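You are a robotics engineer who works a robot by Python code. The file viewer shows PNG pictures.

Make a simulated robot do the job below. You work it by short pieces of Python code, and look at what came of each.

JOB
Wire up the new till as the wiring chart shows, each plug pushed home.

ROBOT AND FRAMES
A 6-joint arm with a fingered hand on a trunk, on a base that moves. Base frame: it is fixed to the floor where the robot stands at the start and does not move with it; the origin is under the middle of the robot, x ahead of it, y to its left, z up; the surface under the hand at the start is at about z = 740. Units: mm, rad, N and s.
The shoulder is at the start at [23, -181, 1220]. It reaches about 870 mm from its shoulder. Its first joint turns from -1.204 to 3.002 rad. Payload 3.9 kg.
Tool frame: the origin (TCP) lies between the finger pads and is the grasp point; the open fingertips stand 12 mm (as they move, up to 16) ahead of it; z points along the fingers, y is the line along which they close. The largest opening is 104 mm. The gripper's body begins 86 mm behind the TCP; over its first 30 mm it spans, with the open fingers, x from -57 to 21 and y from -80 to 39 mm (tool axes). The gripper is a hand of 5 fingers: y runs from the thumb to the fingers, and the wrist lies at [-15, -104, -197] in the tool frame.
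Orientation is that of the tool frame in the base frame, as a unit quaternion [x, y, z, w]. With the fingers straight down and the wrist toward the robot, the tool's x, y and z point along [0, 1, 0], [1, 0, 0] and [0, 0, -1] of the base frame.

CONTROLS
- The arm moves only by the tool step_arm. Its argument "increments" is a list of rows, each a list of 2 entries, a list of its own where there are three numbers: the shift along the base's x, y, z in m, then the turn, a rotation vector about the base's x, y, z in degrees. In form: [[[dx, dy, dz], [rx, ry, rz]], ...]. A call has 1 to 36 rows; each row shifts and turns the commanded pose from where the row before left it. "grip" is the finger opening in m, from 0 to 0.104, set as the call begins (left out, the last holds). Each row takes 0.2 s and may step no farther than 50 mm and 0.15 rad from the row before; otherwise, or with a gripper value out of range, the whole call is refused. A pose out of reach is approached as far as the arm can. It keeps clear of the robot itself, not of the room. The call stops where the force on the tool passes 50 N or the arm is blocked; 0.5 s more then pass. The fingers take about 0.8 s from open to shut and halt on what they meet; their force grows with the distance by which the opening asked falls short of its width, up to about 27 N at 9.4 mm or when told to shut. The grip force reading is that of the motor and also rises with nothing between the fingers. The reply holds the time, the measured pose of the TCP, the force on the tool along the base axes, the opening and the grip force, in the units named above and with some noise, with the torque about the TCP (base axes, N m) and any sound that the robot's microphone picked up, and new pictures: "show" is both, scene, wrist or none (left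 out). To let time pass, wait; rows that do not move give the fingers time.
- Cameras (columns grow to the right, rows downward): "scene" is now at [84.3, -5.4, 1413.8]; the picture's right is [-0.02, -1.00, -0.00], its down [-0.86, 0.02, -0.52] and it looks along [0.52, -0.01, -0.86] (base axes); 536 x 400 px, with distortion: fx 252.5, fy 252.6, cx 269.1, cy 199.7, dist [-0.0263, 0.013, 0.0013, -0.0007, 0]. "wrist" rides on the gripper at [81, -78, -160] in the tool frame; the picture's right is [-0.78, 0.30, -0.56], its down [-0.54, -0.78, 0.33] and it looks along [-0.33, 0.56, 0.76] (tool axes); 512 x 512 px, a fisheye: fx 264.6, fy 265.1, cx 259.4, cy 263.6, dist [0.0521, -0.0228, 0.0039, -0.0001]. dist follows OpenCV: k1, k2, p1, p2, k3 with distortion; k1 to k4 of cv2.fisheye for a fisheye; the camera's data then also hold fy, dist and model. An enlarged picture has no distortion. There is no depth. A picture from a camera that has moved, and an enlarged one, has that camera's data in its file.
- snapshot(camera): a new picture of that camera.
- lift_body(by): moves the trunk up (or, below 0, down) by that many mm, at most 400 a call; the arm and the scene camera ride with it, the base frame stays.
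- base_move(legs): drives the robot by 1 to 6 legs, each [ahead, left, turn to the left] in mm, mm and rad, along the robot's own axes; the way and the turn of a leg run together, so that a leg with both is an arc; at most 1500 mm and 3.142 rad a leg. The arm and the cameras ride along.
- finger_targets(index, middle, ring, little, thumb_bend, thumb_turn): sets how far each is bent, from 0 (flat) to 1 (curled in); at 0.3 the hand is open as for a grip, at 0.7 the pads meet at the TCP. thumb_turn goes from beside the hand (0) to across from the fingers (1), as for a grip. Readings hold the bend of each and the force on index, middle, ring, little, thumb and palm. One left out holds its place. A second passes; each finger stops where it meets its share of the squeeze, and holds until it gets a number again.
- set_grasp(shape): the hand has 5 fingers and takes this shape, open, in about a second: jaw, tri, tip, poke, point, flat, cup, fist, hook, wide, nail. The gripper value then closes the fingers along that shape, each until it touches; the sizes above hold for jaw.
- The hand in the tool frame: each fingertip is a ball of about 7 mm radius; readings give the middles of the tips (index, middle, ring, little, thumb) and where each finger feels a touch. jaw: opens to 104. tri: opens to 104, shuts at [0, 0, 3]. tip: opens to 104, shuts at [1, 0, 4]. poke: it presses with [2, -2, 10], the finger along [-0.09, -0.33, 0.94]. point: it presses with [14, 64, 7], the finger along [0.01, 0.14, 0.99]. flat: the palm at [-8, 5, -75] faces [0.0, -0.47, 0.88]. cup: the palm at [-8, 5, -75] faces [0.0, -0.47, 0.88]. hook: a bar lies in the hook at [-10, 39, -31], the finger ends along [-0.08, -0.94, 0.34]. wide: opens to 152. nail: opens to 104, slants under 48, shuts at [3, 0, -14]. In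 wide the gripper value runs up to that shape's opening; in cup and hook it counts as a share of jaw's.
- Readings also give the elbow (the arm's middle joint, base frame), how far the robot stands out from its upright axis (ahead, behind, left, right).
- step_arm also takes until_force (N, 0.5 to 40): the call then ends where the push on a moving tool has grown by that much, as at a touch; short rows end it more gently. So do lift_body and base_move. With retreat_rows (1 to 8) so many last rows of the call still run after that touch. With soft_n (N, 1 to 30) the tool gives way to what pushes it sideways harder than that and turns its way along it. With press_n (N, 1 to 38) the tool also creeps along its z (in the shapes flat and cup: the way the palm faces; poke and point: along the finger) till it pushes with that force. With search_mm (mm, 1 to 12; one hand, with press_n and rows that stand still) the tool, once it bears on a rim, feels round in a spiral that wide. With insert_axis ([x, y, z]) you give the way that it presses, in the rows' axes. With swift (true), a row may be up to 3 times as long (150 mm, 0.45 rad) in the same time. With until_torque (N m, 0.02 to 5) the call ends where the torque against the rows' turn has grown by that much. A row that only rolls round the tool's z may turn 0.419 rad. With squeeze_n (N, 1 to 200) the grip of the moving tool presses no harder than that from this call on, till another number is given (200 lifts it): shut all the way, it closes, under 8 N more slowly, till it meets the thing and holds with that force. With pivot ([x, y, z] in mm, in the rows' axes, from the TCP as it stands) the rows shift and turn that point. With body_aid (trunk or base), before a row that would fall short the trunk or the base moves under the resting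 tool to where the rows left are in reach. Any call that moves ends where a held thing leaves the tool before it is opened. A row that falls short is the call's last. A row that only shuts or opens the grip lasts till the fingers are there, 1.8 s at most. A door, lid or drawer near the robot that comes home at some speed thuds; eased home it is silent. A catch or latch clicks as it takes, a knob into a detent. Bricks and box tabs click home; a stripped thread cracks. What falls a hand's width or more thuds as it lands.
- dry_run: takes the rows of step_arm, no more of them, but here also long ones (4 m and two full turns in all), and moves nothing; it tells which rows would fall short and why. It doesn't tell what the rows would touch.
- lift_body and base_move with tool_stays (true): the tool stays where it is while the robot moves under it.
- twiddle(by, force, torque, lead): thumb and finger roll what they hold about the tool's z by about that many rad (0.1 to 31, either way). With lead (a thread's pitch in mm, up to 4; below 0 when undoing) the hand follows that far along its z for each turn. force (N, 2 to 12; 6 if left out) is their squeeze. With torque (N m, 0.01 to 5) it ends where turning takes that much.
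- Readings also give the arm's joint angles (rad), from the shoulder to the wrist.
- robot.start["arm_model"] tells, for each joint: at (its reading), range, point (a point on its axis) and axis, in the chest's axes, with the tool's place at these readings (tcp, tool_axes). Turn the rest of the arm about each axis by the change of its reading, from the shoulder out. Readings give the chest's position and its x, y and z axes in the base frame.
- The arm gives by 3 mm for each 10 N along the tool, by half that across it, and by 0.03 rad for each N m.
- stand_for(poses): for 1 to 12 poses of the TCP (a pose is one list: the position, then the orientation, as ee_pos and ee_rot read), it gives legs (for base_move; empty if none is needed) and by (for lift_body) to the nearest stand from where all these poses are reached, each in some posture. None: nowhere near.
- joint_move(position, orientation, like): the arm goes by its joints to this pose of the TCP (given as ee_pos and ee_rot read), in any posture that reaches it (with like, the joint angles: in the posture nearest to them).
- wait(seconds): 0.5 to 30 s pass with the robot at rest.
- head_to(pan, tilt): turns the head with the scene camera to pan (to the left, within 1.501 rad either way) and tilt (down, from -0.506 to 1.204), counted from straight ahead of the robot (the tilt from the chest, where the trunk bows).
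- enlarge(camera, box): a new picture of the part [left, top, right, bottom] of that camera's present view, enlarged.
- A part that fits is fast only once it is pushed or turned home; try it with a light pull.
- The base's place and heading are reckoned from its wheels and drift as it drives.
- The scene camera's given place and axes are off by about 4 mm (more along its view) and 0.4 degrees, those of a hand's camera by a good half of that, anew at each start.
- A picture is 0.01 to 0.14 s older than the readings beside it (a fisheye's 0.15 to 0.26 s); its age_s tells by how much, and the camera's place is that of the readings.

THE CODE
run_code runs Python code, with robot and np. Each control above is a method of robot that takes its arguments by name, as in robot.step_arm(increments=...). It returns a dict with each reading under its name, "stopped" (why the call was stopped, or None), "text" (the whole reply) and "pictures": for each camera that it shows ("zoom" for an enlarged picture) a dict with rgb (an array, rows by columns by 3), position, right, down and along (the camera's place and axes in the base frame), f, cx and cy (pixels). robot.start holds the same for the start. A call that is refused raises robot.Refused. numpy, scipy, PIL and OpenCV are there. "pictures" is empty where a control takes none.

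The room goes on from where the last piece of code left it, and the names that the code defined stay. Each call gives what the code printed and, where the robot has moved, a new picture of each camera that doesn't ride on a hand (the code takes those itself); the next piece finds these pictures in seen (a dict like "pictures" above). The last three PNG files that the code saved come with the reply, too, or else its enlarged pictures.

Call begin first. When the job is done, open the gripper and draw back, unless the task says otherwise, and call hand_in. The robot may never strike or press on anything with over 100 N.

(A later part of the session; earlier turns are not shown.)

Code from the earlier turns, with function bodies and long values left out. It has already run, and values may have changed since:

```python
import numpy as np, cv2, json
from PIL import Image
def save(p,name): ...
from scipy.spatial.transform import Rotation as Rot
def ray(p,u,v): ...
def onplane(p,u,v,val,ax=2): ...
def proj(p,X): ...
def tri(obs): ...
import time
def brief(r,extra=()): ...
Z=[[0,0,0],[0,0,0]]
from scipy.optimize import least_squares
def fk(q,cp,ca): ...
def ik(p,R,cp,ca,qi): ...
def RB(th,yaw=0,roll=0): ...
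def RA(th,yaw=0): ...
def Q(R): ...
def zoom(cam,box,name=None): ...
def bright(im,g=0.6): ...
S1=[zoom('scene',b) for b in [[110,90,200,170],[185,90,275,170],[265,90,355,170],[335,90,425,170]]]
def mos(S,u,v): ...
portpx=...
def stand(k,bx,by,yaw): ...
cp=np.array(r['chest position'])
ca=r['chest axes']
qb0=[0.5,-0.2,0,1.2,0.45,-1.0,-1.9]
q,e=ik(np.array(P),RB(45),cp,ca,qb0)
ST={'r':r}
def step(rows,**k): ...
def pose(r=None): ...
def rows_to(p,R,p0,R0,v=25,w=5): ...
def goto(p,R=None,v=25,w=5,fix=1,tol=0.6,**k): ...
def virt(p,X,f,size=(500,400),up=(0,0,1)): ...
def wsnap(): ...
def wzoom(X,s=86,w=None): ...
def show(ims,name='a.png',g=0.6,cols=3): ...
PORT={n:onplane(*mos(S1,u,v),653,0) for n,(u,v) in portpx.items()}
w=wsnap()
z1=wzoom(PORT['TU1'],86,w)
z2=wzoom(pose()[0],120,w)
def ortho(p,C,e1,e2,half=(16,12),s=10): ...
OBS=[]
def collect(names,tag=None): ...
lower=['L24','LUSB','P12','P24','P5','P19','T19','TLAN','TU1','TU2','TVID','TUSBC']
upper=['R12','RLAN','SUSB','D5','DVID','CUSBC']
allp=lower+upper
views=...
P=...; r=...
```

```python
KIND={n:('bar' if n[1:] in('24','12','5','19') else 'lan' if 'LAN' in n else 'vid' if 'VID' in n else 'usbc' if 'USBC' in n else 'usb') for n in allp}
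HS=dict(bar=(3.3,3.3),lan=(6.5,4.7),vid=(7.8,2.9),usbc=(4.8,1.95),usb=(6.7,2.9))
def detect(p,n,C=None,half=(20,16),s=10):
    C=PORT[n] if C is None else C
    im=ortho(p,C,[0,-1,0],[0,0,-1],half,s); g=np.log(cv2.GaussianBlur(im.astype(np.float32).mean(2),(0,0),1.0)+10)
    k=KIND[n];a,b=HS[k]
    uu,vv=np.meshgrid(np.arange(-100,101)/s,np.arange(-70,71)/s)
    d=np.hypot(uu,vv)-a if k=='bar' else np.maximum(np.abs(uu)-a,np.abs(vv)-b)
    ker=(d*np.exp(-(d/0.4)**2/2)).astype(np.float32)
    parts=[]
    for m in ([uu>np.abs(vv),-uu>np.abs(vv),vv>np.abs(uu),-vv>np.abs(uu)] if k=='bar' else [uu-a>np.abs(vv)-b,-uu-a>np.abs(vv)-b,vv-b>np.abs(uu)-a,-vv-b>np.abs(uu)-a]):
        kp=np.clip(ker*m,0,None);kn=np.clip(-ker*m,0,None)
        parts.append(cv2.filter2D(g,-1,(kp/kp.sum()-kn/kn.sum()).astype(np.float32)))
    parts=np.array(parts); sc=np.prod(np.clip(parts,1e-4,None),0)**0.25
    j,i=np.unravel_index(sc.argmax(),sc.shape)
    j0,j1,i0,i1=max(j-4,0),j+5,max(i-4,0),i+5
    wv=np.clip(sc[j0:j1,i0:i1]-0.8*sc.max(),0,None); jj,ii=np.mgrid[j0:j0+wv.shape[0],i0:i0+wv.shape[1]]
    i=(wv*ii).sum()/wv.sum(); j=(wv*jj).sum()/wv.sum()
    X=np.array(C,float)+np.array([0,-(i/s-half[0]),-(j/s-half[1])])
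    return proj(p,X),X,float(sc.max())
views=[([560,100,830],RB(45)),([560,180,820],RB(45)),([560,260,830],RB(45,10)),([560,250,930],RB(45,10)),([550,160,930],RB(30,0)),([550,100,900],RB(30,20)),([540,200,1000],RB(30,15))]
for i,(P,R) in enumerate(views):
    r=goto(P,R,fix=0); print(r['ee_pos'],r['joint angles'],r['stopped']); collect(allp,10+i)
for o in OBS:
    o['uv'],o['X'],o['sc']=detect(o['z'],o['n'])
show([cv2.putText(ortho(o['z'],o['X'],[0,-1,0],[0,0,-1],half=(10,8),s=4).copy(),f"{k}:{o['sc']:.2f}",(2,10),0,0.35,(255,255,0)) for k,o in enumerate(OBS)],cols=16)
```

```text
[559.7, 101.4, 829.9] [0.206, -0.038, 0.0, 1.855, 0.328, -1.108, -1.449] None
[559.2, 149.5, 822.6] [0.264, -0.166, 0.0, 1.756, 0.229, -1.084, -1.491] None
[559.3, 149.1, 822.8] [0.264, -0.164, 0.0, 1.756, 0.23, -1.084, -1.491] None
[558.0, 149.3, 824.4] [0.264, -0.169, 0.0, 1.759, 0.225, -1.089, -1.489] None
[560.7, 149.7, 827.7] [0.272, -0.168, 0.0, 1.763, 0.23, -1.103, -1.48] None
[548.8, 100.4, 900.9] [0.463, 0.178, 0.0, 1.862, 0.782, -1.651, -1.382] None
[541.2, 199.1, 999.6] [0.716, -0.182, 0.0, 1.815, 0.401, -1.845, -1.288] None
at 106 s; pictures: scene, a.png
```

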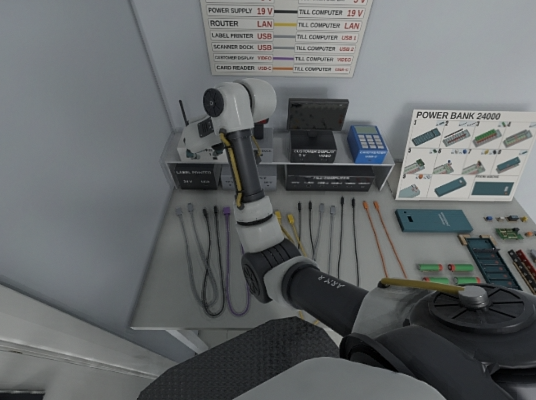

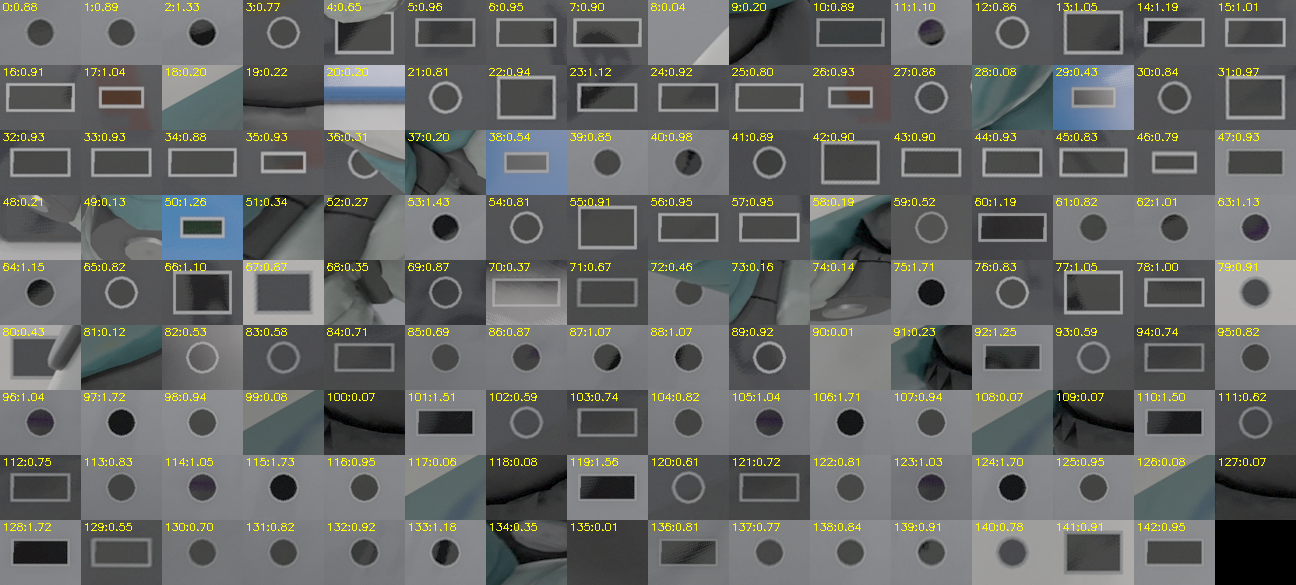

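```python
print(ST['r']['text'][-500:])
def dry(path):
    p0,R0=pose(); rows=[]
    for P,R in path:
        rows.append([[float(x) for x in (np.array(P)-p0)/1000],[float(x) for x in np.degrees(Rot.from_matrix(R@R0.T).as_rotvec())]]); p0,R0=np.array(P,float),R
    return robot.dry_run(increments=rows)['text']
print(dry([([560,100,850],RB(45)),([560,200,830],RB(45))]))
print(dry([([560,100,850],RB(45)),([570,-190,820],RB(45)),([570,-280,820],RB(45))]))
good=[o for k,o in enumerate(OBS) if o['sc']>0.5 and k not in(4,)]
def corr(p,c):
    # c: rotvec(3, camera axes), translation(3, camera axes)
    M=np.array([p['right'],p['down'],p['along']],float).T
    U,_,Vt=np.linalg.svd(M);M=U@Vt
    M2=M@Rot.from_rotvec(c[:3]).as_matrix()
    q=dict(p); q['right'],q['down'],q['along']=M2.T; q['position']=np.array(p['position'],float)+M@c[3:6]
    return q
def bres(x):
    c=x[:6];Pp=x[6:].reshape(-1,3);out=[]
    for o in good:
        oo,d=ray(corr(o['z'],c),*o['uv']); v=Pp[allp.index(o['n'])]-oo
        out+=list(np.cross(v,d))
    return np.r_[out,c[3:]*0.03]
x0=np.r_[np.zeros(6),np.array([PORT[n] for n in allp]).ravel()]
sol=least_squares(bres,x0,loss='soft_l1',f_scale=0.4,x_scale=np.r_[[0.003]*3,np.ones(len(x0)-3)])
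print(np.degrees(sol.x[:3]),sol.x[3:6])
E=np.linalg.norm(bres(sol.x)[:-3].reshape(-1,3),axis=1)
for i,n in enumerate(allp): print(n,sol.x[6:].reshape(-1,3)[i],[round(float(e),1) for e,o in zip(E,good) if o['n']==n])
```

```text
.0, -7.3, -55.3], [-36.5, -8.0, -62.4], [0.3, -22.2, 2.6]]
joint angles: [0.716, -0.182, 0.0, 1.815, 0.401, -1.845, -1.288]
elbow: [246.7, 37.1, 982.8]
joints allow a turn about the tool's z of: [0.349, -0.349]
trunk travel left (down, up): [-325.0, 132.0]
robot x, y, heading: [-28.2, 47.1, 0.42]
stands out: [617.0, 325.0, 284.0, 284.0]
chest position: [-43.3, 38.8, 1220.4]
chest axes: [[0.9129, 0.4052, -0.0492], [-0.4056, 0.9141, 0.0015], [0.0456, 0.0186, 0.9988]]
head pan, tilt: [-0.421, 0.85]
would fall short: row 2 (row 2: the arm would meet the robot's body; short by 57.0 mm and 0.0 rad; another posture of the arm reaches the last pose; with body_aid the robot looks for a place from which the rows are in reach)
fingertips at the last pose, as now bent (base frame): [[562.0, 223.0, 827.0], [532.0, 197.0, 869.0], [538.0, 194.0, 887.0], [541.0, 193.0, 900.0], [562.0, 178.0, 828.0]]
every row is in reach
fingertips at the last pose, as now bent (base frame): [[572.0, -257.0, 817.0], [542.0, -283.0, 859.0], [548.0, -286.0, 877.0], [551.0, -287.0, 890.0], [572.0, -302.0, 818.0]]
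[-0.19  0.06 -0.02] [-2.48  0.47  0.28]
L24 [653.48 320.86 769.71] [0.4, 0.3, 0.2, 1.2, 0.3]
LUSB [650.45 257.88 770.82] [0.8, 0.5, 0.2, 0.1, 1.2, 0.3, 0.4]
P12 [649.33 173.15 771.14] [0.2, 0.4, 0.2, 0.1, 1.1, 0.3, 0.4, 0.9]
P24 [649.21 129.06 771.17] [0.8, 0.2, 0.3, 0.2, 0.1, 1.1, 0.4, 0.1, 0.9]
P5 [649.05  84.92 771.08] [0.8, 1.2, 0.2, 0.5, 0.1, 0.1, 1.0, 0.4, 0.1, 1.0]
P19 [649.18  40.76 770.89] [0.8, 1.0, 0.9, 0.9, 0.5, 0.1, 0.5, 0.2, 0.2, 0.9, 0.5, 0.3]
T19 [648.43 -53.72 771.04] [0.7, 0.8, 0.7, 1.8, 0.6, 0.8, 0.3, 0.0, 0.6]
TLAN [ 647.81 -101.96  771.1 ] [0.6, 0.9, 1.6, 0.4, 0.8, 0.4, 0.2]
TU1 [ 647.22 -150.2   771.53] [0.6, 0.8, 0.7, 1.7, 0.2, 0.7, 0.3]
TU2 [ 646.55 -198.28  771.86] [0.4, 1.0, 0.7, 1.6, 0.3, 0.5]
TVID [ 646.49 -246.09  771.74] [0.5, 1.0, 0.9, 1.6, 0.2]
TUSBC [ 646.92 -294.2   770.88] [0.7, 1.5, 1.1, 0.4]
R12 [648.32 277.16 894.58] [0.0, 0.0]
RLAN [648.69 207.4  894.14] [0.3, 0.3]
SUSB [648.01  71.82 894.39] [1.4, 0.2, 0.0, 0.2, 1.0, 0.6, 0.1, 0.5]
D5 [648.04 -63.64 894.54] [0.2, 0.8, 0.4, 0.2]
DVID [ 644.96 -134.93  894.67] [0.4, 0.4]
CUSBC [ 646.73 -278.93  893.76] [0.5, 0.4]
at 106 s; pictures: scene
```

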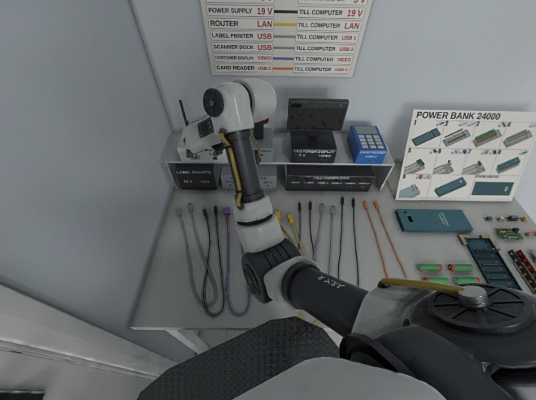

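```python
tags=sorted(set(o['tag'] for o in good))
for o in good:
    z=o['z'];M=np.array([z['right'],z['down'],z['along']],float).T;U,_,Vt=np.linalg.svd(M);o['M']=U@Vt
    d=np.array([(o['uv'][0]-z['cx'])/z['f'],(o['uv'][1]-z['cy'])/z['f'],1]);o['d']=d/np.linalg.norm(d)
GM=np.array([o['M'] for o in good]);GD=np.array([o['d'] for o in good]);GP=np.array([o['z']['position'] for o in good],float)
GT=np.array([tags.index(o['tag']) for o in good]);GN=np.array([allp.index(o['n']) for o in good])
def bres2(x):
    c=x[:6];Pp=x[6:60].reshape(-1,3);V=x[60:].reshape(-1,6)
    d=np.einsum('nij,nj->ni',GM,Rot.from_rotvec(c[:3]/300).apply(GD)); d=Rot.from_rotvec(V[GT,:3]/300).apply(d)
    oo=GP+GM@c[3:]+V[GT,3:]
    return np.r_[np.cross(Pp[GN]-oo,d).ravel()/0.1,c[3:]/2.5,c[:3]/1.3,(V[:,:3]/0.6).ravel(),(V[:,3:]/0.7).ravel()]
x0=np.r_[np.zeros(6),sol.x[6:],np.zeros(6*len(tags))]
s2=least_squares(bres2,x0)
print(np.degrees(s2.x[:3]/300),s2.x[3:6])
E=np.linalg.norm(bres2(s2.x)[:3*len(good)].reshape(-1,3),axis=1)*0.1
for i,n in enumerate(allp): print(n,s2.x[6:60].reshape(-1,3)[i],[round(float(e),2) for e,o in zip(E,good) if o['n']==n])
for t,v in zip(tags,s2.x[60:].reshape(-1,6)): print(t,v)
```

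```text
[-0.07 -0.06  0.09] [-1.76  0.54 -0.51]
L24 [649.25 317.94 770.97] [0.0, 0.01, 0.01, 0.01, 0.01]
LUSB [648.81 257.53 771.05] [0.03, 0.01, 0.0, 0.01, 0.01, 0.0, 0.01]
P12 [648.32 173.16 771.16] [0.03, 0.01, 0.0, 0.01, 0.03, 0.01, 0.05, 0.04]
P24 [648.14 129.04 771.17] [0.02, 0.01, 0.03, 0.01, 0.02, 0.03, 0.03, 0.02, 0.04]
P5 [647.88  84.91 771.18] [0.02, 0.03, 0.03, 0.03, 0.01, 0.03, 0.03, 0.03, 0.01, 0.03]
P19 [647.74  40.79 771.18] [0.02, 0.01, 0.01, 0.0, 0.07, 0.05, 0.02, 0.0, 0.04, 0.04, 0.01, 0.02]
T19 [647.32 -53.48 771.18] [0.01, 0.03, 0.02, 0.05, 0.01, 0.01, 0.04, 0.04, 0.02]
TLAN [ 647.08 -101.59  771.19] [0.03, 0.02, 0.01, 0.04, 0.03, 0.01, 0.02]
TU1 [ 646.85 -149.73  771.21] [0.03, 0.02, 0.01, 0.03, 0.01, 0.02, 0.02]
TU2 [ 646.62 -197.83  771.22] [0.02, 0.03, 0.01, 0.03, 0.03, 0.01]
TVID [ 646.34 -245.9   771.24] [0.01, 0.05, 0.01, 0.02, 0.03]
TUSBC [ 646.15 -293.99  771.22] [0.02, 0.03, 0.01, 0.01]
R12 [648.84 277.47 894.47] [0.0, 0.0]
RLAN [648.38 207.26 894.51] [0.01, 0.01]
SUSB [647.88  71.85 894.48] [0.02, 0.0, 0.01, 0.03, 0.02, 0.03, 0.05, 0.02]
D5 [647.29 -63.5  894.49] [0.04, 0.02, 0.03, 0.05]
DVID [ 647.03 -133.66  894.47] [0.01, 0.01]
CUSBC [ 645.97 -278.85  894.6 ] [0.03, 0.03]
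0 [ 0.01  0.33  0.07 -0.21  0.36 -0.49]
1 [-0.1  -0.25 -0.03  1.23  0.63 -0.09]
2 [-0.05  0.39 -0.17 -0.96 -0.83 -0.08]
3 [ 0.51 -0.62 -0.04  0.52 -0.23  0.57]
4 [-0.23  0.    0.04 -0.69  0.26  0.5 ]
5 [ 0.33  0.12  0.42 -0.45  0.71 -0.08]
6 [ 0.17  0.1  -0.08  0.33 -0.08 -0.08]
7 [-0.03 -0.01 -0.25  0.58  0.3  -0.35]
10 [-0.2   0.2  -0.01 -0.59 -0.22 -0.07]
11 [ 0.09  0.06 -0.05 -0.17  0.07 -0.03]
12 [ 0.21  0.11  0.01 -0.15 -0.12 -0.08]
13 [-0.11 -0.11 -0.34  0.31 -0.7   0.05]
14 [-0.45  0.09  0.11  0.2   0.37 -0.23]
15 [-0.09  0.26  0.49 -0.25 -0.41  0.53]
16 [ 0.09 -0.47 -0.25  0.3  -0.11 -0.08]
at 106 s; pictures: none, as the robot has not moved
```

```python
CAL=np.r_[s2.x[:3]/300,s2.x[3:6]]
PORT={n:s2.x[6:60].reshape(-1,3)[i].copy() for i,n in enumerate(allp)}
def wz(X,s=86,w=None):
    w=w or wsnap(); return corr(wzoom(X,s,w),CAL)
r=goto([540,60,900],RB(40),fix=0)
r=goto([570,-40,800],RB(45),fix=0); robot.wait(seconds=0.5)
B=np.array([578,-68,750.])
v1=virt(wz(B,70),B,2000); 
t1=wz(PORT['TLAN']-[0,0,14],70)
G=np.array([568,-143,750.]); g1=virt(wz(G,70),G,2000)
r=goto([590,-140,860],RB(20,-10),fix=0); robot.wait(seconds=0.5); brief(r)
v2=virt(wz(B,70),B,2000); g2=virt(wz(G,70),G,2000)
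show([v1,g1,ortho(t1,PORT['TLAN']-[0,0,14],[0,-1,0],[0,0,-1],half=(20,20)),v2,g2])
```

```text
t=112.5 pos=[590.0, -141.1, 861.3] rot=[0.084, 0.981, -0.016, 0.174] F=[0.3, 0.9, 0.7] T=[0.01, 0.01, 0.01] gap=30.5 gf=0.0 ff=[0.0, 0.0, 0.0, 0.1, 0.1, 0.0] stop=None
at 113 s; pictures: scene, a.png
```

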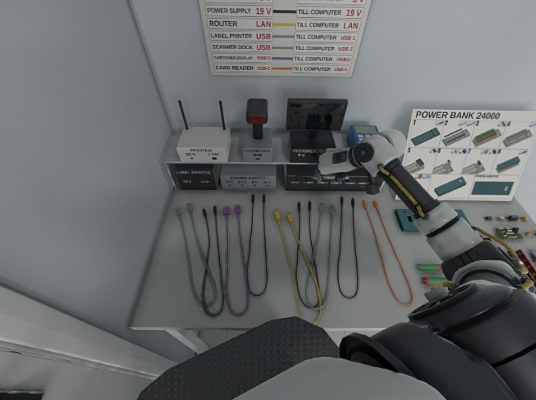

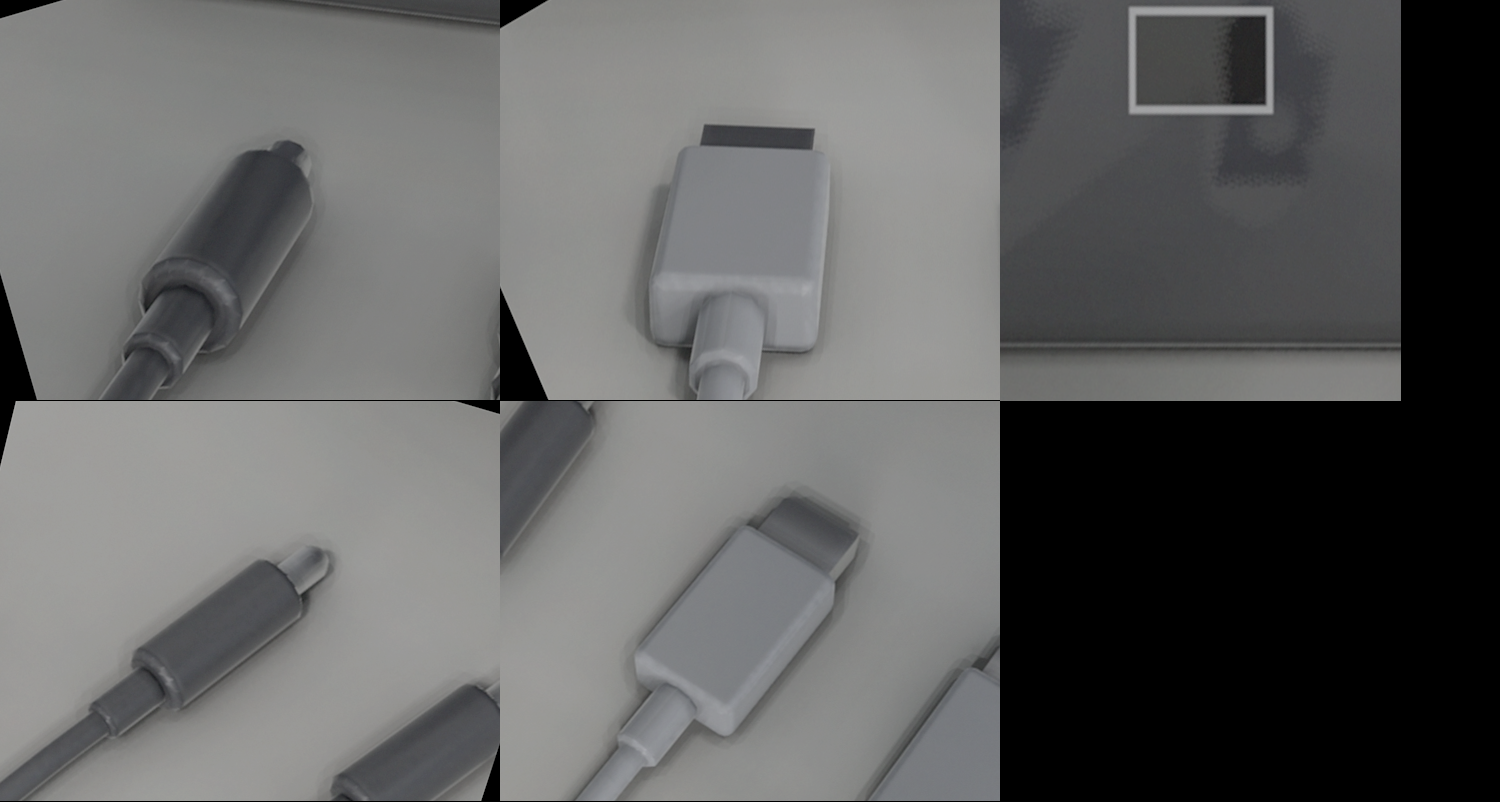

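```python
U={}
for n,a,b in [('nL',(204,125),(293,96)),('nR',(315,129),(359,137)),('fL',(180,146),(246,123)),('fR',(329,152),(334,183)),('rL',(151,278),(136,252)),('rR',(320,285),(227,312)),('rRb',(317,351),(227,336)),('sr',(223,377),(135,348))]:
    U[n],e=tri([(g1,*a),(g2,*b)]);print(n,U[n],e)
print([np.linalg.norm(U[a]-U[b]).round(1) for a,b in [('nL','nR'),('fL','fR'),('rL','rR'),('fL','rL'),('fR','rR')]])
for n,a,b in [('tip',(292,152),(324,154)),('rear',(190,305),(155,281)),('sr',(150,362),(101,321))]:
    U[n],e=tri([(v1,*a),(v2,*b)]);print(n,U[n],e)
show([ortho(v2,[578,-68,746.5],[0,-1,0],[-1,0,0],half=(20,30)),ortho(g2,[568,-143,749],[0,-1,0],[-1,0,0],half=(20,30))])
```

```text
nL [ 587.19 -140.96  747.76] [0.46, 0.46]
nR [ 584.1  -152.31  748.3 ] [0.16, 0.16]
fL [ 579.06 -137.43  750.14] [0.3, 0.3]
fR [ 574.56 -152.28  750.89] [0.27, 0.27]
rL [ 554.73 -132.14  750.31] [0.23, 0.23]
rR [ 550.93 -147.15  750.9 ] [0.09, 0.09]
rRb [ 551.1  -147.01  743.32] [0.12, 0.12]
sr [ 543.25 -137.29  746.93] [0.02, 0.02]
[np.float64(11.8), np.float64(15.5), np.float64(15.5), np.float64(24.9), np.float64(24.2)]
tip [593.59 -68.52 747.82] [0.19, 0.19]
rear [558.55 -67.6  748.5 ] [0.02, 0.02]
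sr [548.43 -66.9  748.13] [0.02, 0.02]
at 113 s; pictures: a.png
```

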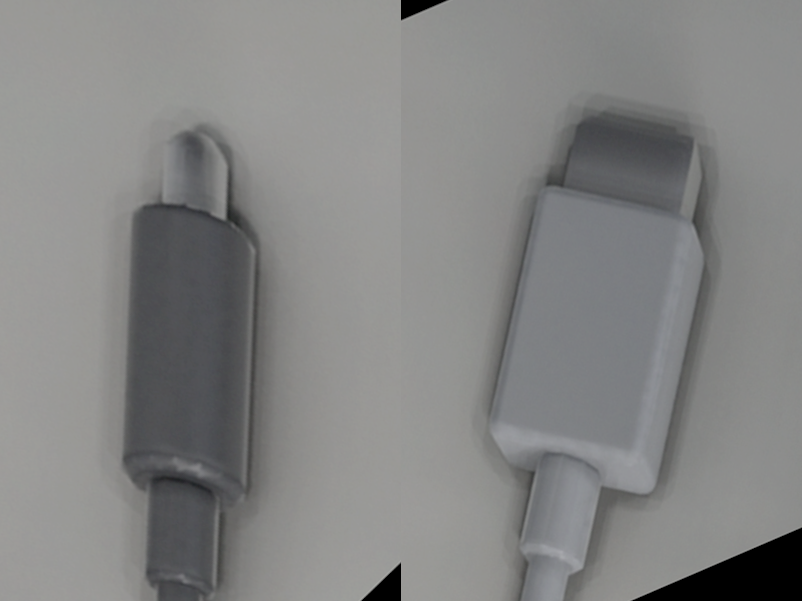

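```python
def wpose(w):
    # precise tool pose from the wrist camera's reported place
    M=np.array([w['right'],w['down'],w['along']],float).T;U,_,Vt=np.linalg.svd(M);M=U@Vt
    R=M@CT.T; return np.array(w['position'],float)-R@CP,R
Ms=[];Ps=[]
for i in range(3):
    r=robot.wait(seconds=0.5);w=wsnap();p0,R0=pose(r)
    Ms.append(R0.T@np.array([w['right'],w['down'],w['along']],float).T);Ps.append(R0.T@(w['position']-p0))
w0=robot.start
U_,_,Vt=np.linalg.svd(np.mean(Ms,0));CT=U_@Vt;CP=np.mean(Ps,0);print(np.round(CT,4).tolist(),CP)
def tipmid(r=None):
    r=r or ST['r'];f=np.array(r['fingertips']);return (f[0]+f[4])/2
C=np.array([571.5,-67.9,747.7])
r=goto([571,-68,800],RB(45,-2),fix=0,grip=0.022)
off=RB(45,-2)@tipmid(); print(tipmid(),off)
r=goto(C+[0,0,20]-off,RB(45,-2)); brief(r,['fingertips'])
robot.wait(seconds=0.5)
z=wz(C+[0,0,8],100); v=virt(z,C+[0,0,8],1500,(600,500))
def mark(v,X,col=(255,0,0),r=3):
    for x in np.atleast_2d(X):
        u=proj(v,x); cv2.circle(v['rgb'],(int(round(u[0])),int(round(u[1]))),r,col,1)
p0,R0=pose(); f=np.array(ST['r']['fingertips'])
for k in (0,4):
    X=p0+R0@f[k]; mark(v,X,r=int(7*1500/np.linalg.norm(X-v['position'])))
mark(v,[C,C+[22,-0.6,0],C+[-13,0.3,0]])
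show([v])
```

```text
[[-0.7774, -0.5331, -0.3339], [0.2928, -0.7765, 0.558], [-0.5567, 0.336, 0.7597]] [  82.31  -77.42 -160.74]
[-0.3  -1.25  3.9 ] [ 2.92 -1.35 -2.55]
t=117.6 pos=[568.0, -66.9, 769.9] rot=[0.016, 0.923, -0.007, 0.383] F=[0.6, -0.9, 0.4] T=[-0.03, 0.0, -0.03] gap=19.6 gf=0.1 ff=[0.0, 0.1, 0.1, 0.1, 0.0, 0.0] stop=None
  fingertips=[[-0.5, 16.8, 4.0], [-8.9, -4.1, -46.9], [-25.0, -7.3, -55.3], [-36.3, -8.4, -62.2], [-0.1, -19.3, 3.8]]
at 118 s; pictures: scene, a.png
```

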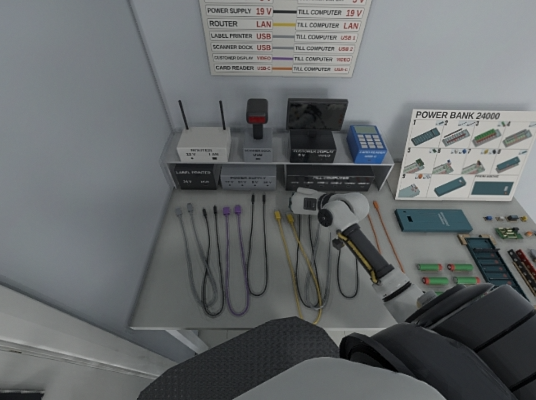

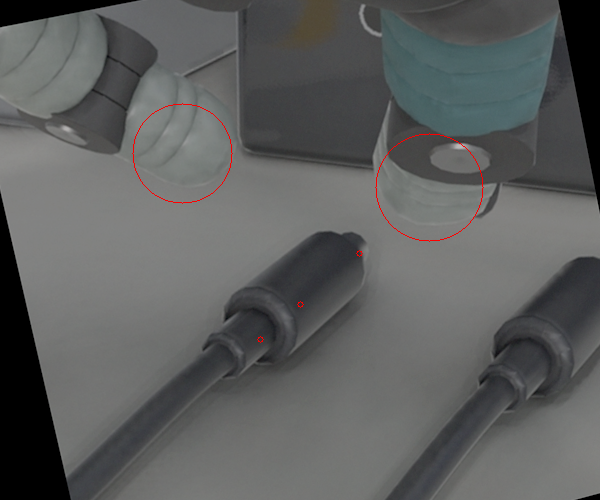

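```python
r=step([[[0,0,-0.012],[0,0,0]],Z]); brief(r)
r=step([[[0,0,-0.001],[0,0,0]]]*12,until_force=2.5); brief(r,['fingertips']); print(r['text'][-700:])
r=robot.wait(seconds=0.6); ST['r']=r; brief(r,['mean force'])
def handview(X=None,f=1500,s=100,size=(600,500),tips=True):
    w=wsnap(); p0,R0=wpose(w)
    if X is None: X=p0
    v=virt(wz(X,s,w),X,f,size); v['tp'],v['tR']=p0,R0
    return v
v=handview(C+[0,0,3]); show([v])
```

```text
t=118.9 pos=[567.2, -66.8, 758.0] rot=[0.016, 0.923, -0.007, 0.383] F=[0.2, 0.6, -0.3] T=[-0.01, 0.03, 0.01] gap=19.6 gf=0.1 ff=[0.0, 0.1, 0.1, 0.0, 0.0, 0.0] stop=None
t=121.6 pos=[567.8, -66.6, 750.8] rot=[0.016, 0.923, -0.007, 0.383] F=[0.6, -0.4, 1.4] T=[0.02, -0.01, 0.0] gap=24.2 gf=0.1 ff=[1.3, 0.1, 0.1, 0.0, 0.4, 0.1] stop=stopped in row 11: the force on the tool changed by as much as was asked; the commanded pose now lies on the row's line, as far along as the tool got
  fingertips=[[-0.4, 19.1, 4.2], [-8.9, -4.1, -46.9], [-25.0, -7.3, -55.3], [-36.3, -8.4, -62.2], [0.2, -18.9, 2.1]]
.3, -55.3], [-36.3, -8.4, -62.2], [0.2, -18.9, 2.1]]
touch: [[3.5, 20.4, 12.5], -, -, -, [3.9, -22.1, 11.3]]
joint angles: [-0.037, 0.485, 0.0, 1.758, 0.827, -0.728, -1.452]
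elbow: [132.0, -249.1, 926.9]
joints allow a turn about the tool's z of: [0.698, -1.92]
trunk travel left (down, up): [-325.0, 132.0]
robot x, y, heading: [-28.2, 47.1, 0.42]
stands out: [523.0, 325.0, 284.0, 432.0]
chest position: [-44.5, 37.3, 1220.7]
chest axes: [[0.9129, 0.4053, -0.0478], [-0.4056, 0.914, 0.0029], [0.0449, 0.0167, 0.9989]]
head pan, tilt: [-0.421, 0.85]
stopped in row 11: the force on the tool changed by as much as was asked; the commanded pose now lies on the row's line, as far along as the tool got
t=122.2 pos=[567.5, -66.5, 750.9] rot=[0.016, 0.923, -0.006, 0.383] F=[0.3, 1.0, 2.1] T=[0.0, 0.01, -0.01] gap=20.4 gf=2.6 ff=[1.9, 0.0, 0.1, 0.0, 0.4, 0.0] stop=None
  mean force=[0.41, 0.28, 1.98]
at 122 s; pictures: scene, a.png
```

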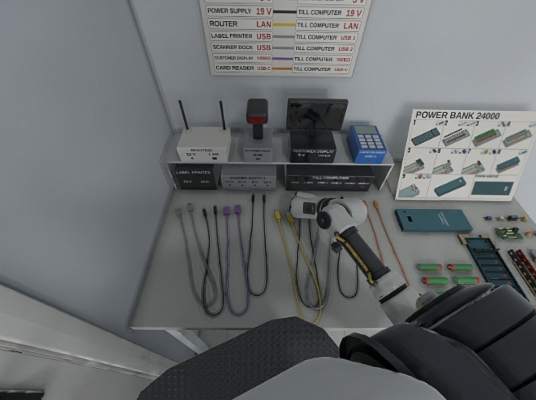

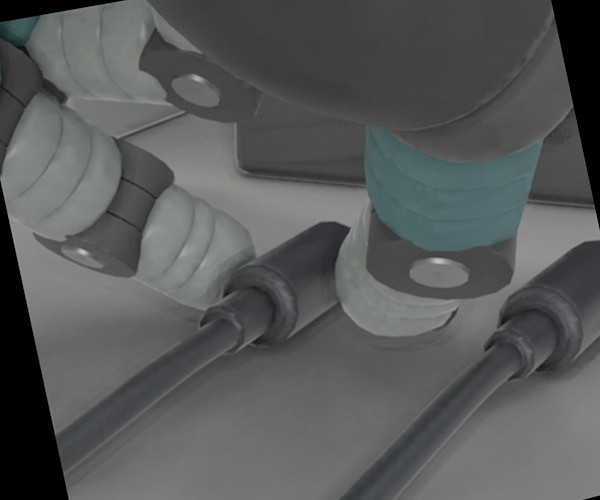

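```python
CAL[3]-=1.5
for n in PORT: PORT[n][2]-=1.4
r=step([Z]*6,grip=0.0,squeeze_n=10); brief(r,['fingertips','touch','mean force'])
a=handview()
r=step([[[0,0,0.005],[0,0,0]]]*4+[Z]*2); brief(r,['fingertips','touch','mean force'])
b=handview(); show([a,b])
```

```text
t=124.3 pos=[567.3, -66.9, 751.2] rot=[0.016, 0.923, -0.007, 0.383] F=[-0.3, 0.2, 3.9] T=[-0.01, 0.01, 0.0] gap=12.2 gf=10.1 ff=[7.0, 0.0, 0.0, 0.0, 6.5, 0.0] stop=None
  fingertips=[[0.9, 9.1, 3.1], [-8.0, -1.8, -58.4], [-24.7, -3.9, -64.7], [-37.5, -5.3, -70.4], [0.2, -11.5, 1.8]]
  touch=[[3.0, 4.9, 5.2], None, None, None, [1.2, -6.0, 3.4]]
  mean force=[-0.57, -0.11, 2.04]
t=125.7 pos=[566.5, -67.3, 769.0] rot=[0.016, 0.923, -0.007, 0.383] F=[-0.2, -0.3, -0.1] T=[0.01, -0.02, -0.02] gap=11.5 gf=4.7 ff=[2.3, 0.0, 0.1, 0.1, 2.3, 0.0] stop=None
  fingertips=[[0.9, 9.1, 3.1], [-8.5, -3.4, -55.9], [-24.7, -5.1, -63.0], [-36.8, -5.6, -68.5], [0.2, -11.5, 1.8]]
  touch=[[2.0, 3.8, 3.5], None, None, None, [2.5, -5.2, 4.3]]
  mean force=[-0.25, -0.23, 0.33]
at 126 s; pictures: scene, a.png
```

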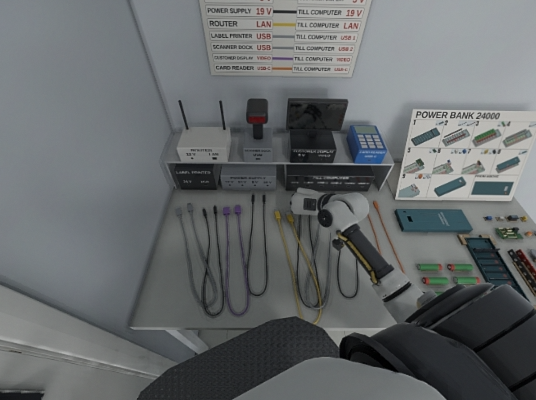

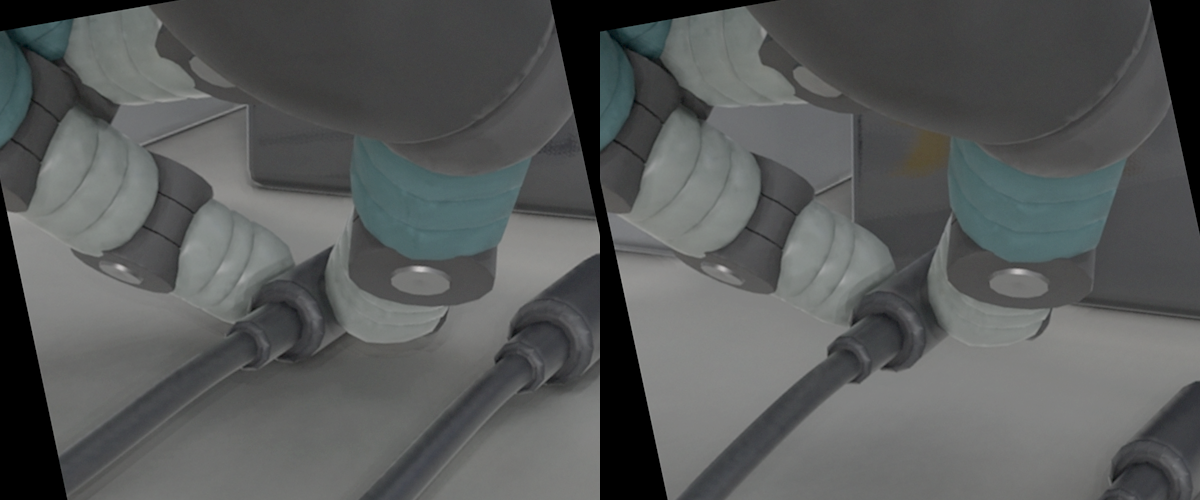

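```python
r=robot.wait(seconds=1); brief(r,['fingertips','touch'])
r=step([Z]*6,grip=0.0,squeeze_n=18); brief(r,['fingertips','touch','mean force'])
a=handview()
r=step([Z]*6,grip=0.0,squeeze_n=200); brief(r,['fingertips','touch','mean force'])
b=handview(); 
def sview(X,s=60,f=None,size=(600,500)):
    p=robot.snapshot(camera='scene')['pictures']['scene'];u,v=proj(p,X)
    z=zoom('scene',[u-s*0.67,v-s/2,u+s*0.67,v+s/2]); return z
c=sview(pose()[0])
show([a,b,c]); print(r['text'][-900:])
```

```text
t=126.7 pos=[566.6, -67.3, 769.0] rot=[0.016, 0.923, -0.007, 0.383] F=[-0.4, -0.2, 0.1] T=[-0.02, -0.03, 0.0] gap=11.5 gf=4.0 ff=[2.3, 0.0, 0.0, 0.0, 2.3, 0.1] stop=None
  fingertips=[[0.9, 9.1, 3.1], [-8.5, -3.4, -55.9], [-24.7, -5.1, -63.0], [-36.8, -5.6, -68.5], [0.2, -11.5, 1.8]]
  touch=[[1.0, 3.3, 3.2], None, None, None, [1.3, -4.2, 4.0]]
t=128.0 pos=[566.6, -67.3, 769.0] rot=[0.016, 0.923, -0.007, 0.383] F=[-0.5, 0.0, 0.0] T=[0.01, 0.0, 0.02] gap=10.9 gf=8.0 ff=[5.2, 0.1, 0.0, 0.0, 5.1, 0.0] stop=None
  fingertips=[[0.9, 9.1, 3.1], [-7.9, -2.3, -59.2], [-24.5, -3.1, -66.5], [-36.5, -6.4, -69.7], [0.2, -11.5, 1.8]]
  touch=[[2.1, 3.9, 3.9], None, None, None, [2.3, -5.0, 4.1]]
  mean force=[0.11, -0.03, -0.15]
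t=129.5 pos=[566.6, -67.3, 769.0] rot=[0.016, 0.923, -0.007, 0.383] F=[-1.0, -0.1, -0.2] T=[0.01, -0.02, -0.02] gap=0.1 gf=6.3 ff=[0.0, 0.1, 0.0, 0.0, 0.0, 0.1] stop=stopped in row 6: the held thing left the tool; the commanded pose is now the measured one
  fingertips=[[1.9, 6.3, 4.1], [-9.1, -4.0, -46.9], [-24.8, -7.0, -56.2], [-37.2, -8.6, -61.9], [-0.6, -7.1, 3.9]]
  touch=None
  mean force=[-0.12, 0.01, 0.14]
 0.923, -0.007, 0.383]
wrist_force: [-1.0, -0.1, -0.2]
mean force: [-0.12, 0.01, 0.14]
wrist_torque: [0.01, -0.02, -0.02]
finger_gap: 0.1
gripper_force: 6.3
shape: tip
bend: [0.69, 0.93, 0.95, 0.96, 0.7, 1.0]
finger forces: [0.0, 0.1, 0.0, 0.0, 0.0, 0.1]
fingertips: [[1.9, 6.3, 4.1], [-9.1, -4.0, -46.9], [-24.8, -7.0, -56.2], [-37.2, -8.6, -61.9], [-0.6, -7.1, 3.9]]
joint angles: [-0.045, 0.511, 0.0, 1.813, 0.806, -0.756, -1.391]
elbow: [131.3, -257.1, 929.8]
joints allow a turn about the tool's z of: [0.698, -1.92]
trunk travel left (down, up): [-325.0, 132.0]
robot x, y, heading: [-28.2, 47.1, 0.42]
stands out: [522.0, 325.0, 284.0, 430.0]
chest position: [-44.4, 37.2, 1220.7]
chest axes: [[0.9129, 0.4053, -0.0479], [-0.4056, 0.914, 0.0031], [0.045, 0.0166, 0.9988]]
head pan, tilt: [-0.421, 0.85]
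stopped in row 6: the held thing left the tool; the commanded pose is now the measured one
at 130 s; pictures: scene, a.png
```

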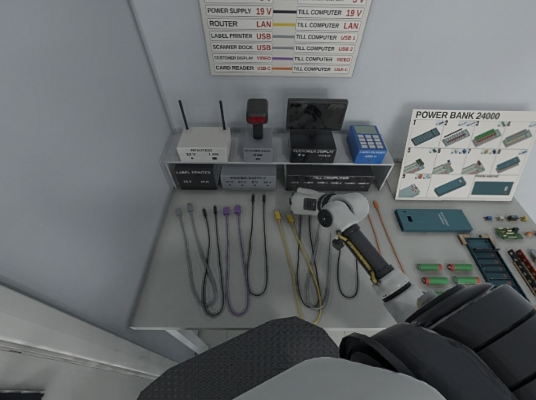

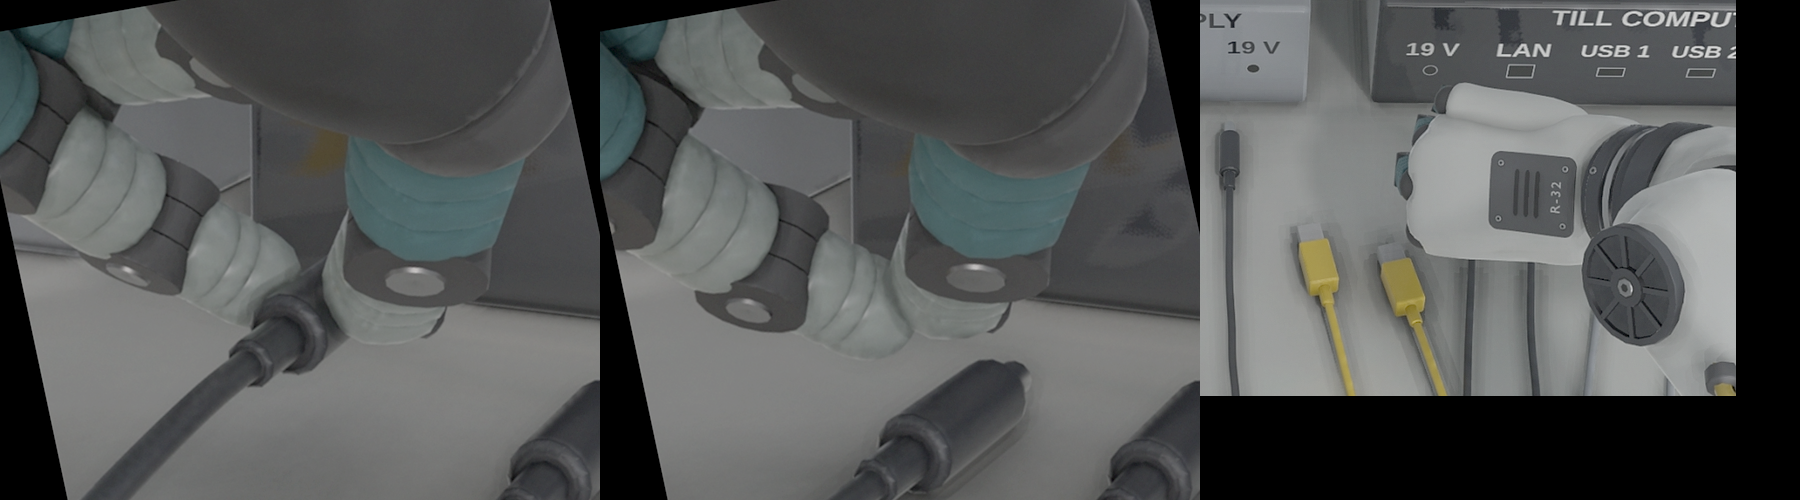

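```python
from scipy.ndimage import map_coordinates
ZT=740.0
# origin: centre of the body's front face, x along the nose. parts: (type,x0,x1,halfwidth,halfheight)
MOD=dict(bar=[('c',-26,0,5,5),('c',0,8,2.75,2.75),('c',-36,-26,3.25,3.25)],
 usb=[('b',-26,0,8,4),('b',0,7.5,6,2.25),('c',-36,-26,3.25,3.25)],
 vid=[('b',-26,0,10.5,5),('b',0,7.5,7,2.25),('c',-36,-26,3.25,3.25)],
 lan=[('b',-26,0,7.5,6),('b',0,11,5.8,4),('c',-36,-26,3.25,3.25)],
 usbc=[('b',-24,0,6,3.3),('b',0,6,4.2,1.3),('c',-34,-24,3.0,3.0)])
def part_pts(pt,r=1.2):
    t,x0,x1,a,b=pt; out=[]
    if t=='c':
        an=np.linspace(0,2*np.pi,24,endpoint=False); rr=min(r,a*0.25)
        for x,s in [(x0,a-rr),(x0+0.3*rr,a-0.3*rr),(x0+rr,a),(x1-rr,a),(x1-0.3*rr,a-0.3*rr),(x1,a-rr)]:
            out+=[[x,s*np.cos(q),s*np.sin(q)] for q in an]
    else:
        rr=r if x0<0 else 0.1
        D=np.array([[i,j,k] for i in(0,1) for j in(0,1) for k in(0,1) if i+j+k>0],float); D/=np.linalg.norm(D,axis=1)[:,None]
        for sx in(-1,1):
            for sy in(-1,1):
                for sz in(-1,1):
                    c=np.array([(x1-rr) if sx>0 else (x0+rr),sy*(a-rr),sz*(b-rr)]); out+=list(c+rr*D*[sx,sy,sz])
    return np.array(out)
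def ppose(x):
    return np.array(x[:3]),Rot.from_euler('ZYX',x[3:6],degrees=True).as_matrix()
def pin(v,X):
    X=X-v['position'];z=X@v['along'];return np.stack([v['cx']+v['f']*(X@v['right'])/z,v['cy']+v['f']*(X@v['down'])/z],-1)
def edgepts(v,kind,x,ds=0.6):
    # returns plug-frame 3D edge points and tangents that are visible from v
    t,R=ppose(x); parts=MOD[kind]; hulls=[];E=[]
    cam=R.T@(v['position']-t)
    for pt in parts:
        P=part_pts(pt); uv=pin(v,P@R.T+t).astype(np.float32); h=cv2.convexHull(uv,returnPoints=False)[:,0]
        hulls.append(uv[h]); e=[]
        for i,j in zip(h,np.roll(h,-1)):
            L=np.linalg.norm(P[j]-P[i]); n=int(max(1,round(L/ds)))
            if L<1e-3: continue
            for s in (np.arange(n)+.5)/n: e.append(np.r_[P[i]+s*(P[j]-P[i]),(P[j]-P[i])/L,min(L/n/ds,1)])
        E.append(np.array(e))
    out=[]
    for k,e in enumerate(E):
        keep=np.ones(len(e),bool); uv=pin(v,e[:,:3]@R.T+t)
        front={0:[2],1:[0,2],2:[]}[k] if cam[0]<-10 else {0:[1],1:[],2:[0,1]}[k]
        for m in front: keep&=np.array([cv2.pointPolygonTest(hulls[m],(float(a),float(b)),False)<0 for a,b in uv])
        e=e[keep]; e[:,6]*=[1,0.6,1][k]; out.append(e)
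    return np.vstack(out)
def grads(v,sg):
    g=np.log(v['rgb'].astype(np.float32)+12); g=cv2.GaussianBlur(g,(0,0),sg)
    gx=cv2.Sobel(g,-1,1,0)/8*sg; gy=cv2.Sobel(g,-1,0,1)/8*sg
    return gx,gy
def escore(v,G,e,x):
    t,R=ppose(x); a=pin(v,e[:,:3]@R.T+t); b=pin(v,(e[:,:3]+0.2*e[:,3:6])@R.T+t); d=b-a; L=np.linalg.norm(d,axis=1)+1e-6
    nx,ny=-d[:,1]/L,d[:,0]/L; m=a.astype(np.float32).reshape(1,-1,2)
    gx=cv2.remap(G[0],m[...,0],m[...,1],cv2.INTER_LINEAR)[0]; gy=cv2.remap(G[1],m[...,0],m[...,1],cv2.INTER_LINEAR)[0]
    gn=np.linalg.norm(gx*nx[:,None]+gy*ny[:,None],axis=1); gt=np.linalg.norm(-gx*ny[:,None]+gy*nx[:,None],axis=1)
    s=np.tanh(np.clip(gn-gt,0,None)/0.12)
    w=e[:,6]*np.minimum(L/L.max()*1.5,1)
    if 'mask' in v: s=s*cv2.remap(v['mask'],m[...,0],m[...,1],cv2.INTER_NEAREST)[0]
    return (s*w).sum()/w.sum()
def fit(vs,kind,x0,sig,prior=0.004,seed=0,N=300,extra=None):
    rng=np.random.default_rng(seed); x0=np.array(x0,float); sig=np.array(sig,float); act=sig>0
    mu=x0.copy(); Cv=np.diag(sig**2+1e-12)
    for sg,its in [(5,4),(3,4),(1.6,5)]:
        Gs=[grads(v,sg) for v in vs]
        for it in range(its):
            es=[edgepts(v,kind,mu) for v in vs]
            X=rng.multivariate_normal(mu,Cv,N if it or sg<5 else 5*N); X[0]=mu
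            S=np.array([np.mean([escore(v,G,e,x) for v,G,e in zip(vs,Gs,es)])-prior*(((x-x0)[act]/sig[act])**2).sum()-(extra(x) if extra else 0) for x in X])
            el=X[np.argsort(-S)[:N//10]]; d=el-mu; mu=0.5*el[:10].mean(0)+0.5*el.mean(0); Cv=d.T@d/len(el)+np.diag((0.01*sig)**2+1e-12)
    return mu,S.max()
def overlay(v,kind,x,col=(255,255,0)):
    im=bright(v['rgb']).copy(); e=edgepts(v,kind,x,ds=0.9); t,R=ppose(x)
    for u in pin(v,e[:,:3]@R.T+t): cv2.circle(im,(int(round(u[0])),int(round(u[1]))),1,col,-1)
    return im
def show1(ims,name='a.png',cols=3): show(ims,name,g=1,cols=cols)
r=step([[[0,0,0.01],[0,0,0]]]+[Z]*2,grip=0.03)
v=handview([575,-67,745],f=1500,s=86)
t0=time.time(); x,sc=fit([v],'bar',[585,-67,ZT+5,0,0,0],[4,4,0,8,0,0]); print(x,sc,time.time()-t0)
show1([overlay(v,'bar',x)])
```

```text
[589.43 -73.99 745.    -5.53   0.     0.  ] 0.698936476570241 3.4244160652160645
at 131 s; pictures: scene, a.png
```

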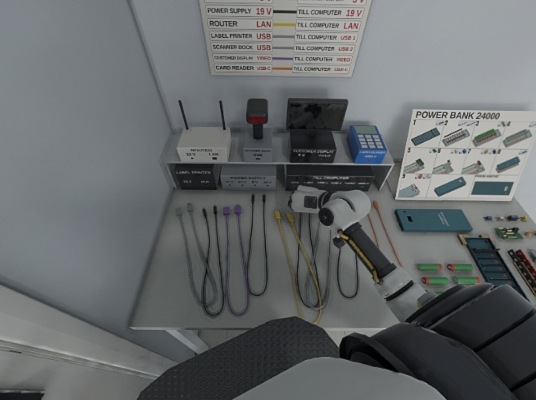

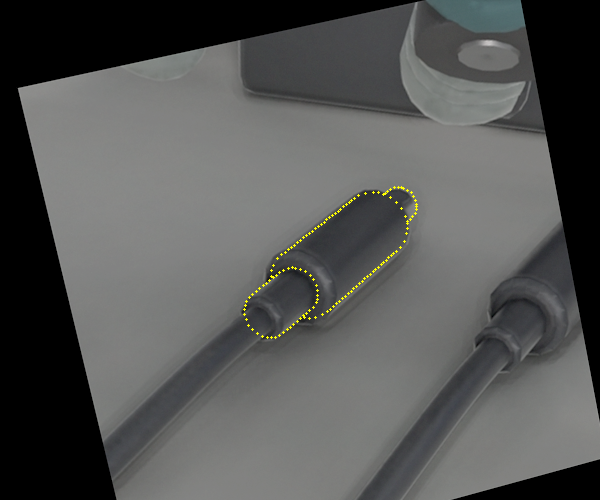

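```python
from scipy.optimize import minimize
def setdims(kind,d):
    L,a,b,nl,na,nb,sl,sr=d; t='c' if kind=='bar' else 'b'
    if kind=='bar': b=a;nb=na
    MOD[kind]=[(t,-L,0,a,b),(t,0,nl,na,nb),('c',-L-sl,-L,sr,sr)]
def getdims(kind):
    m=MOD[kind]; return np.array([-m[0][1],m[0][3],m[0][4],m[1][2],m[1][3],m[1][4],m[2][2]-m[2][1],m[2][3]])
def fitdims(kind,vs,x0,its=14,N=120):
    rng=np.random.default_rng(1); nv=len(vs)
    xs=[fit([v],kind,x0,[3,3,0,6,0,0])[0] for v in vs]
    mu=np.r_[getdims(kind),np.concatenate([x[[0,1,3]] for x in xs])]
    Cv=np.diag(np.r_[[1,.4,.4,1,.3,.3,.7,.2],[0.7,0.4,1]*nv]**2); C0=Cv.copy()
    def xx(m,k): return [m[8+3*k],m[9+3*k],x0[2],m[10+3*k],0,0]
    for it in range(its):
        Gs=[grads(v,3 if it<5 else 1.6) for v in vs]; X=rng.multivariate_normal(mu,Cv,N);S=[]
        for m in X:
            setdims(kind,m[:8]); S.append(np.mean([escore(v,G,edgepts(v,kind,xx(m,k),ds=1.0),xx(m,k)) for k,(v,G) in enumerate(zip(vs,Gs))]))
        el=X[np.argsort(-np.array(S))[:N//6]]; d=el-mu; mu=el.mean(0); Cv=0.6*d.T@d/len(el)+0.35*Cv+0.002*C0
    setdims(kind,mu[:8]); print(kind,mu,max(S))
    return [overlay(v,kind,xx(mu,k)) for k,v in enumerate(vs)]
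t0=time.time()
setdims('bar',[26,5.4,5.4,8,2.7,2.7,10,3.2])
o1=fitdims('bar',[v1,v2],[585,-68,747.7,0,0,0])
o2=fitdims('usb',[g1,g2],[577,-145,746.8,-11,0,0]); print(time.time()-t0)
show1(o1+o2,cols=4)
```

```text
bar [ 25.31   5.8    5.91   8.9    2.22   2.69   8.74   3.37 583.74 -68.81  -1.9  584.03 -68.3   -1.93] 0.6904176733940687
usb [  25.29    7.94    4.02    7.52    5.95    2.27   10.17    3.16  577.55 -144.67  -12.34  577.3  -144.89  -12.3 ] 0.7607956899421301
106.34009575843811
at 131 s; pictures: a.png
```

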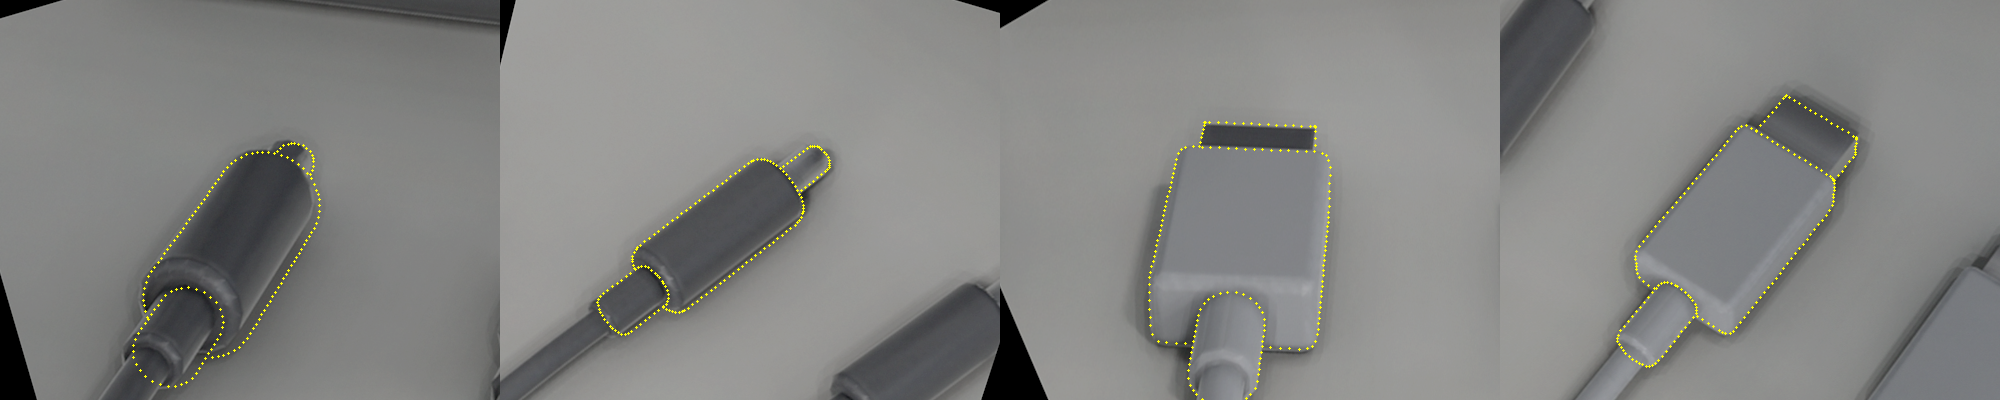

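```python
setdims('bar',[26,5.4,5.4,8.5,2.7,2.7,10,3.15]); setdims('usb',[25.6,8,4,7.5,6,2.25,10,3.15])
x,sc=fit([v],'bar',[588,-73,ZT+5.4,-5,0,0],[3,3,0,5,0,0]); print(x,sc)
t,Rp=ppose(x); C=t+Rp@[-13,0,0]
r=goto(pose()[0]+[0,0,25],fix=0)
r=robot.set_grasp(shape='nail'); r=step([Z]*3,grip=0.022,squeeze_n=5); print(r['fingertips'])
R=RB(45,x[3]); off=R@tipmid()
r=goto(C+[0,0,16]-off,R)
a=handview(C+[0,0,5])
r=step([[[0,0,-0.001],[0,0,0]]]*18,until_force=2.5); brief(r,['fingertips','touch'])
b=handview(C+[0,0,5]); show([a,b])
```

```text
[588.48 -73.75 745.4   -4.73   0.    -0.  ] 0.6999278220696509
[[3.2, 17.0, -13.7], [-9.1, -4.0, -46.9], [-24.9, -7.1, -55.1], [-36.1, -8.1, -62.3], [1.6, -19.0, -15.1]]
t=139.0 pos=[586.1, -72.7, 747.8] rot=[0.041, 0.922, -0.016, 0.384] F=[0.8, 1.0, 1.5] T=[-0.05, 0.03, 0.01] gap=22.3 gf=0.1 ff=[0.0, 0.0, 0.0, 0.0, 1.7, 0.0] stop=stopped in row 11: the force on the tool changed by as much as was asked; the commanded pose now lies on the row's line, as far along as the tool got
  fingertips=[[2.7, 19.3, -14.9], [-9.1, -4.0, -46.9], [-24.9, -7.1, -55.1], [-36.1, -8.1, -62.3], [1.6, -19.0, -15.1]]
  touch=[None, None, None, None, [7.3, -28.5, -12.7]]
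at 139 s; pictures: scene, a.png
```

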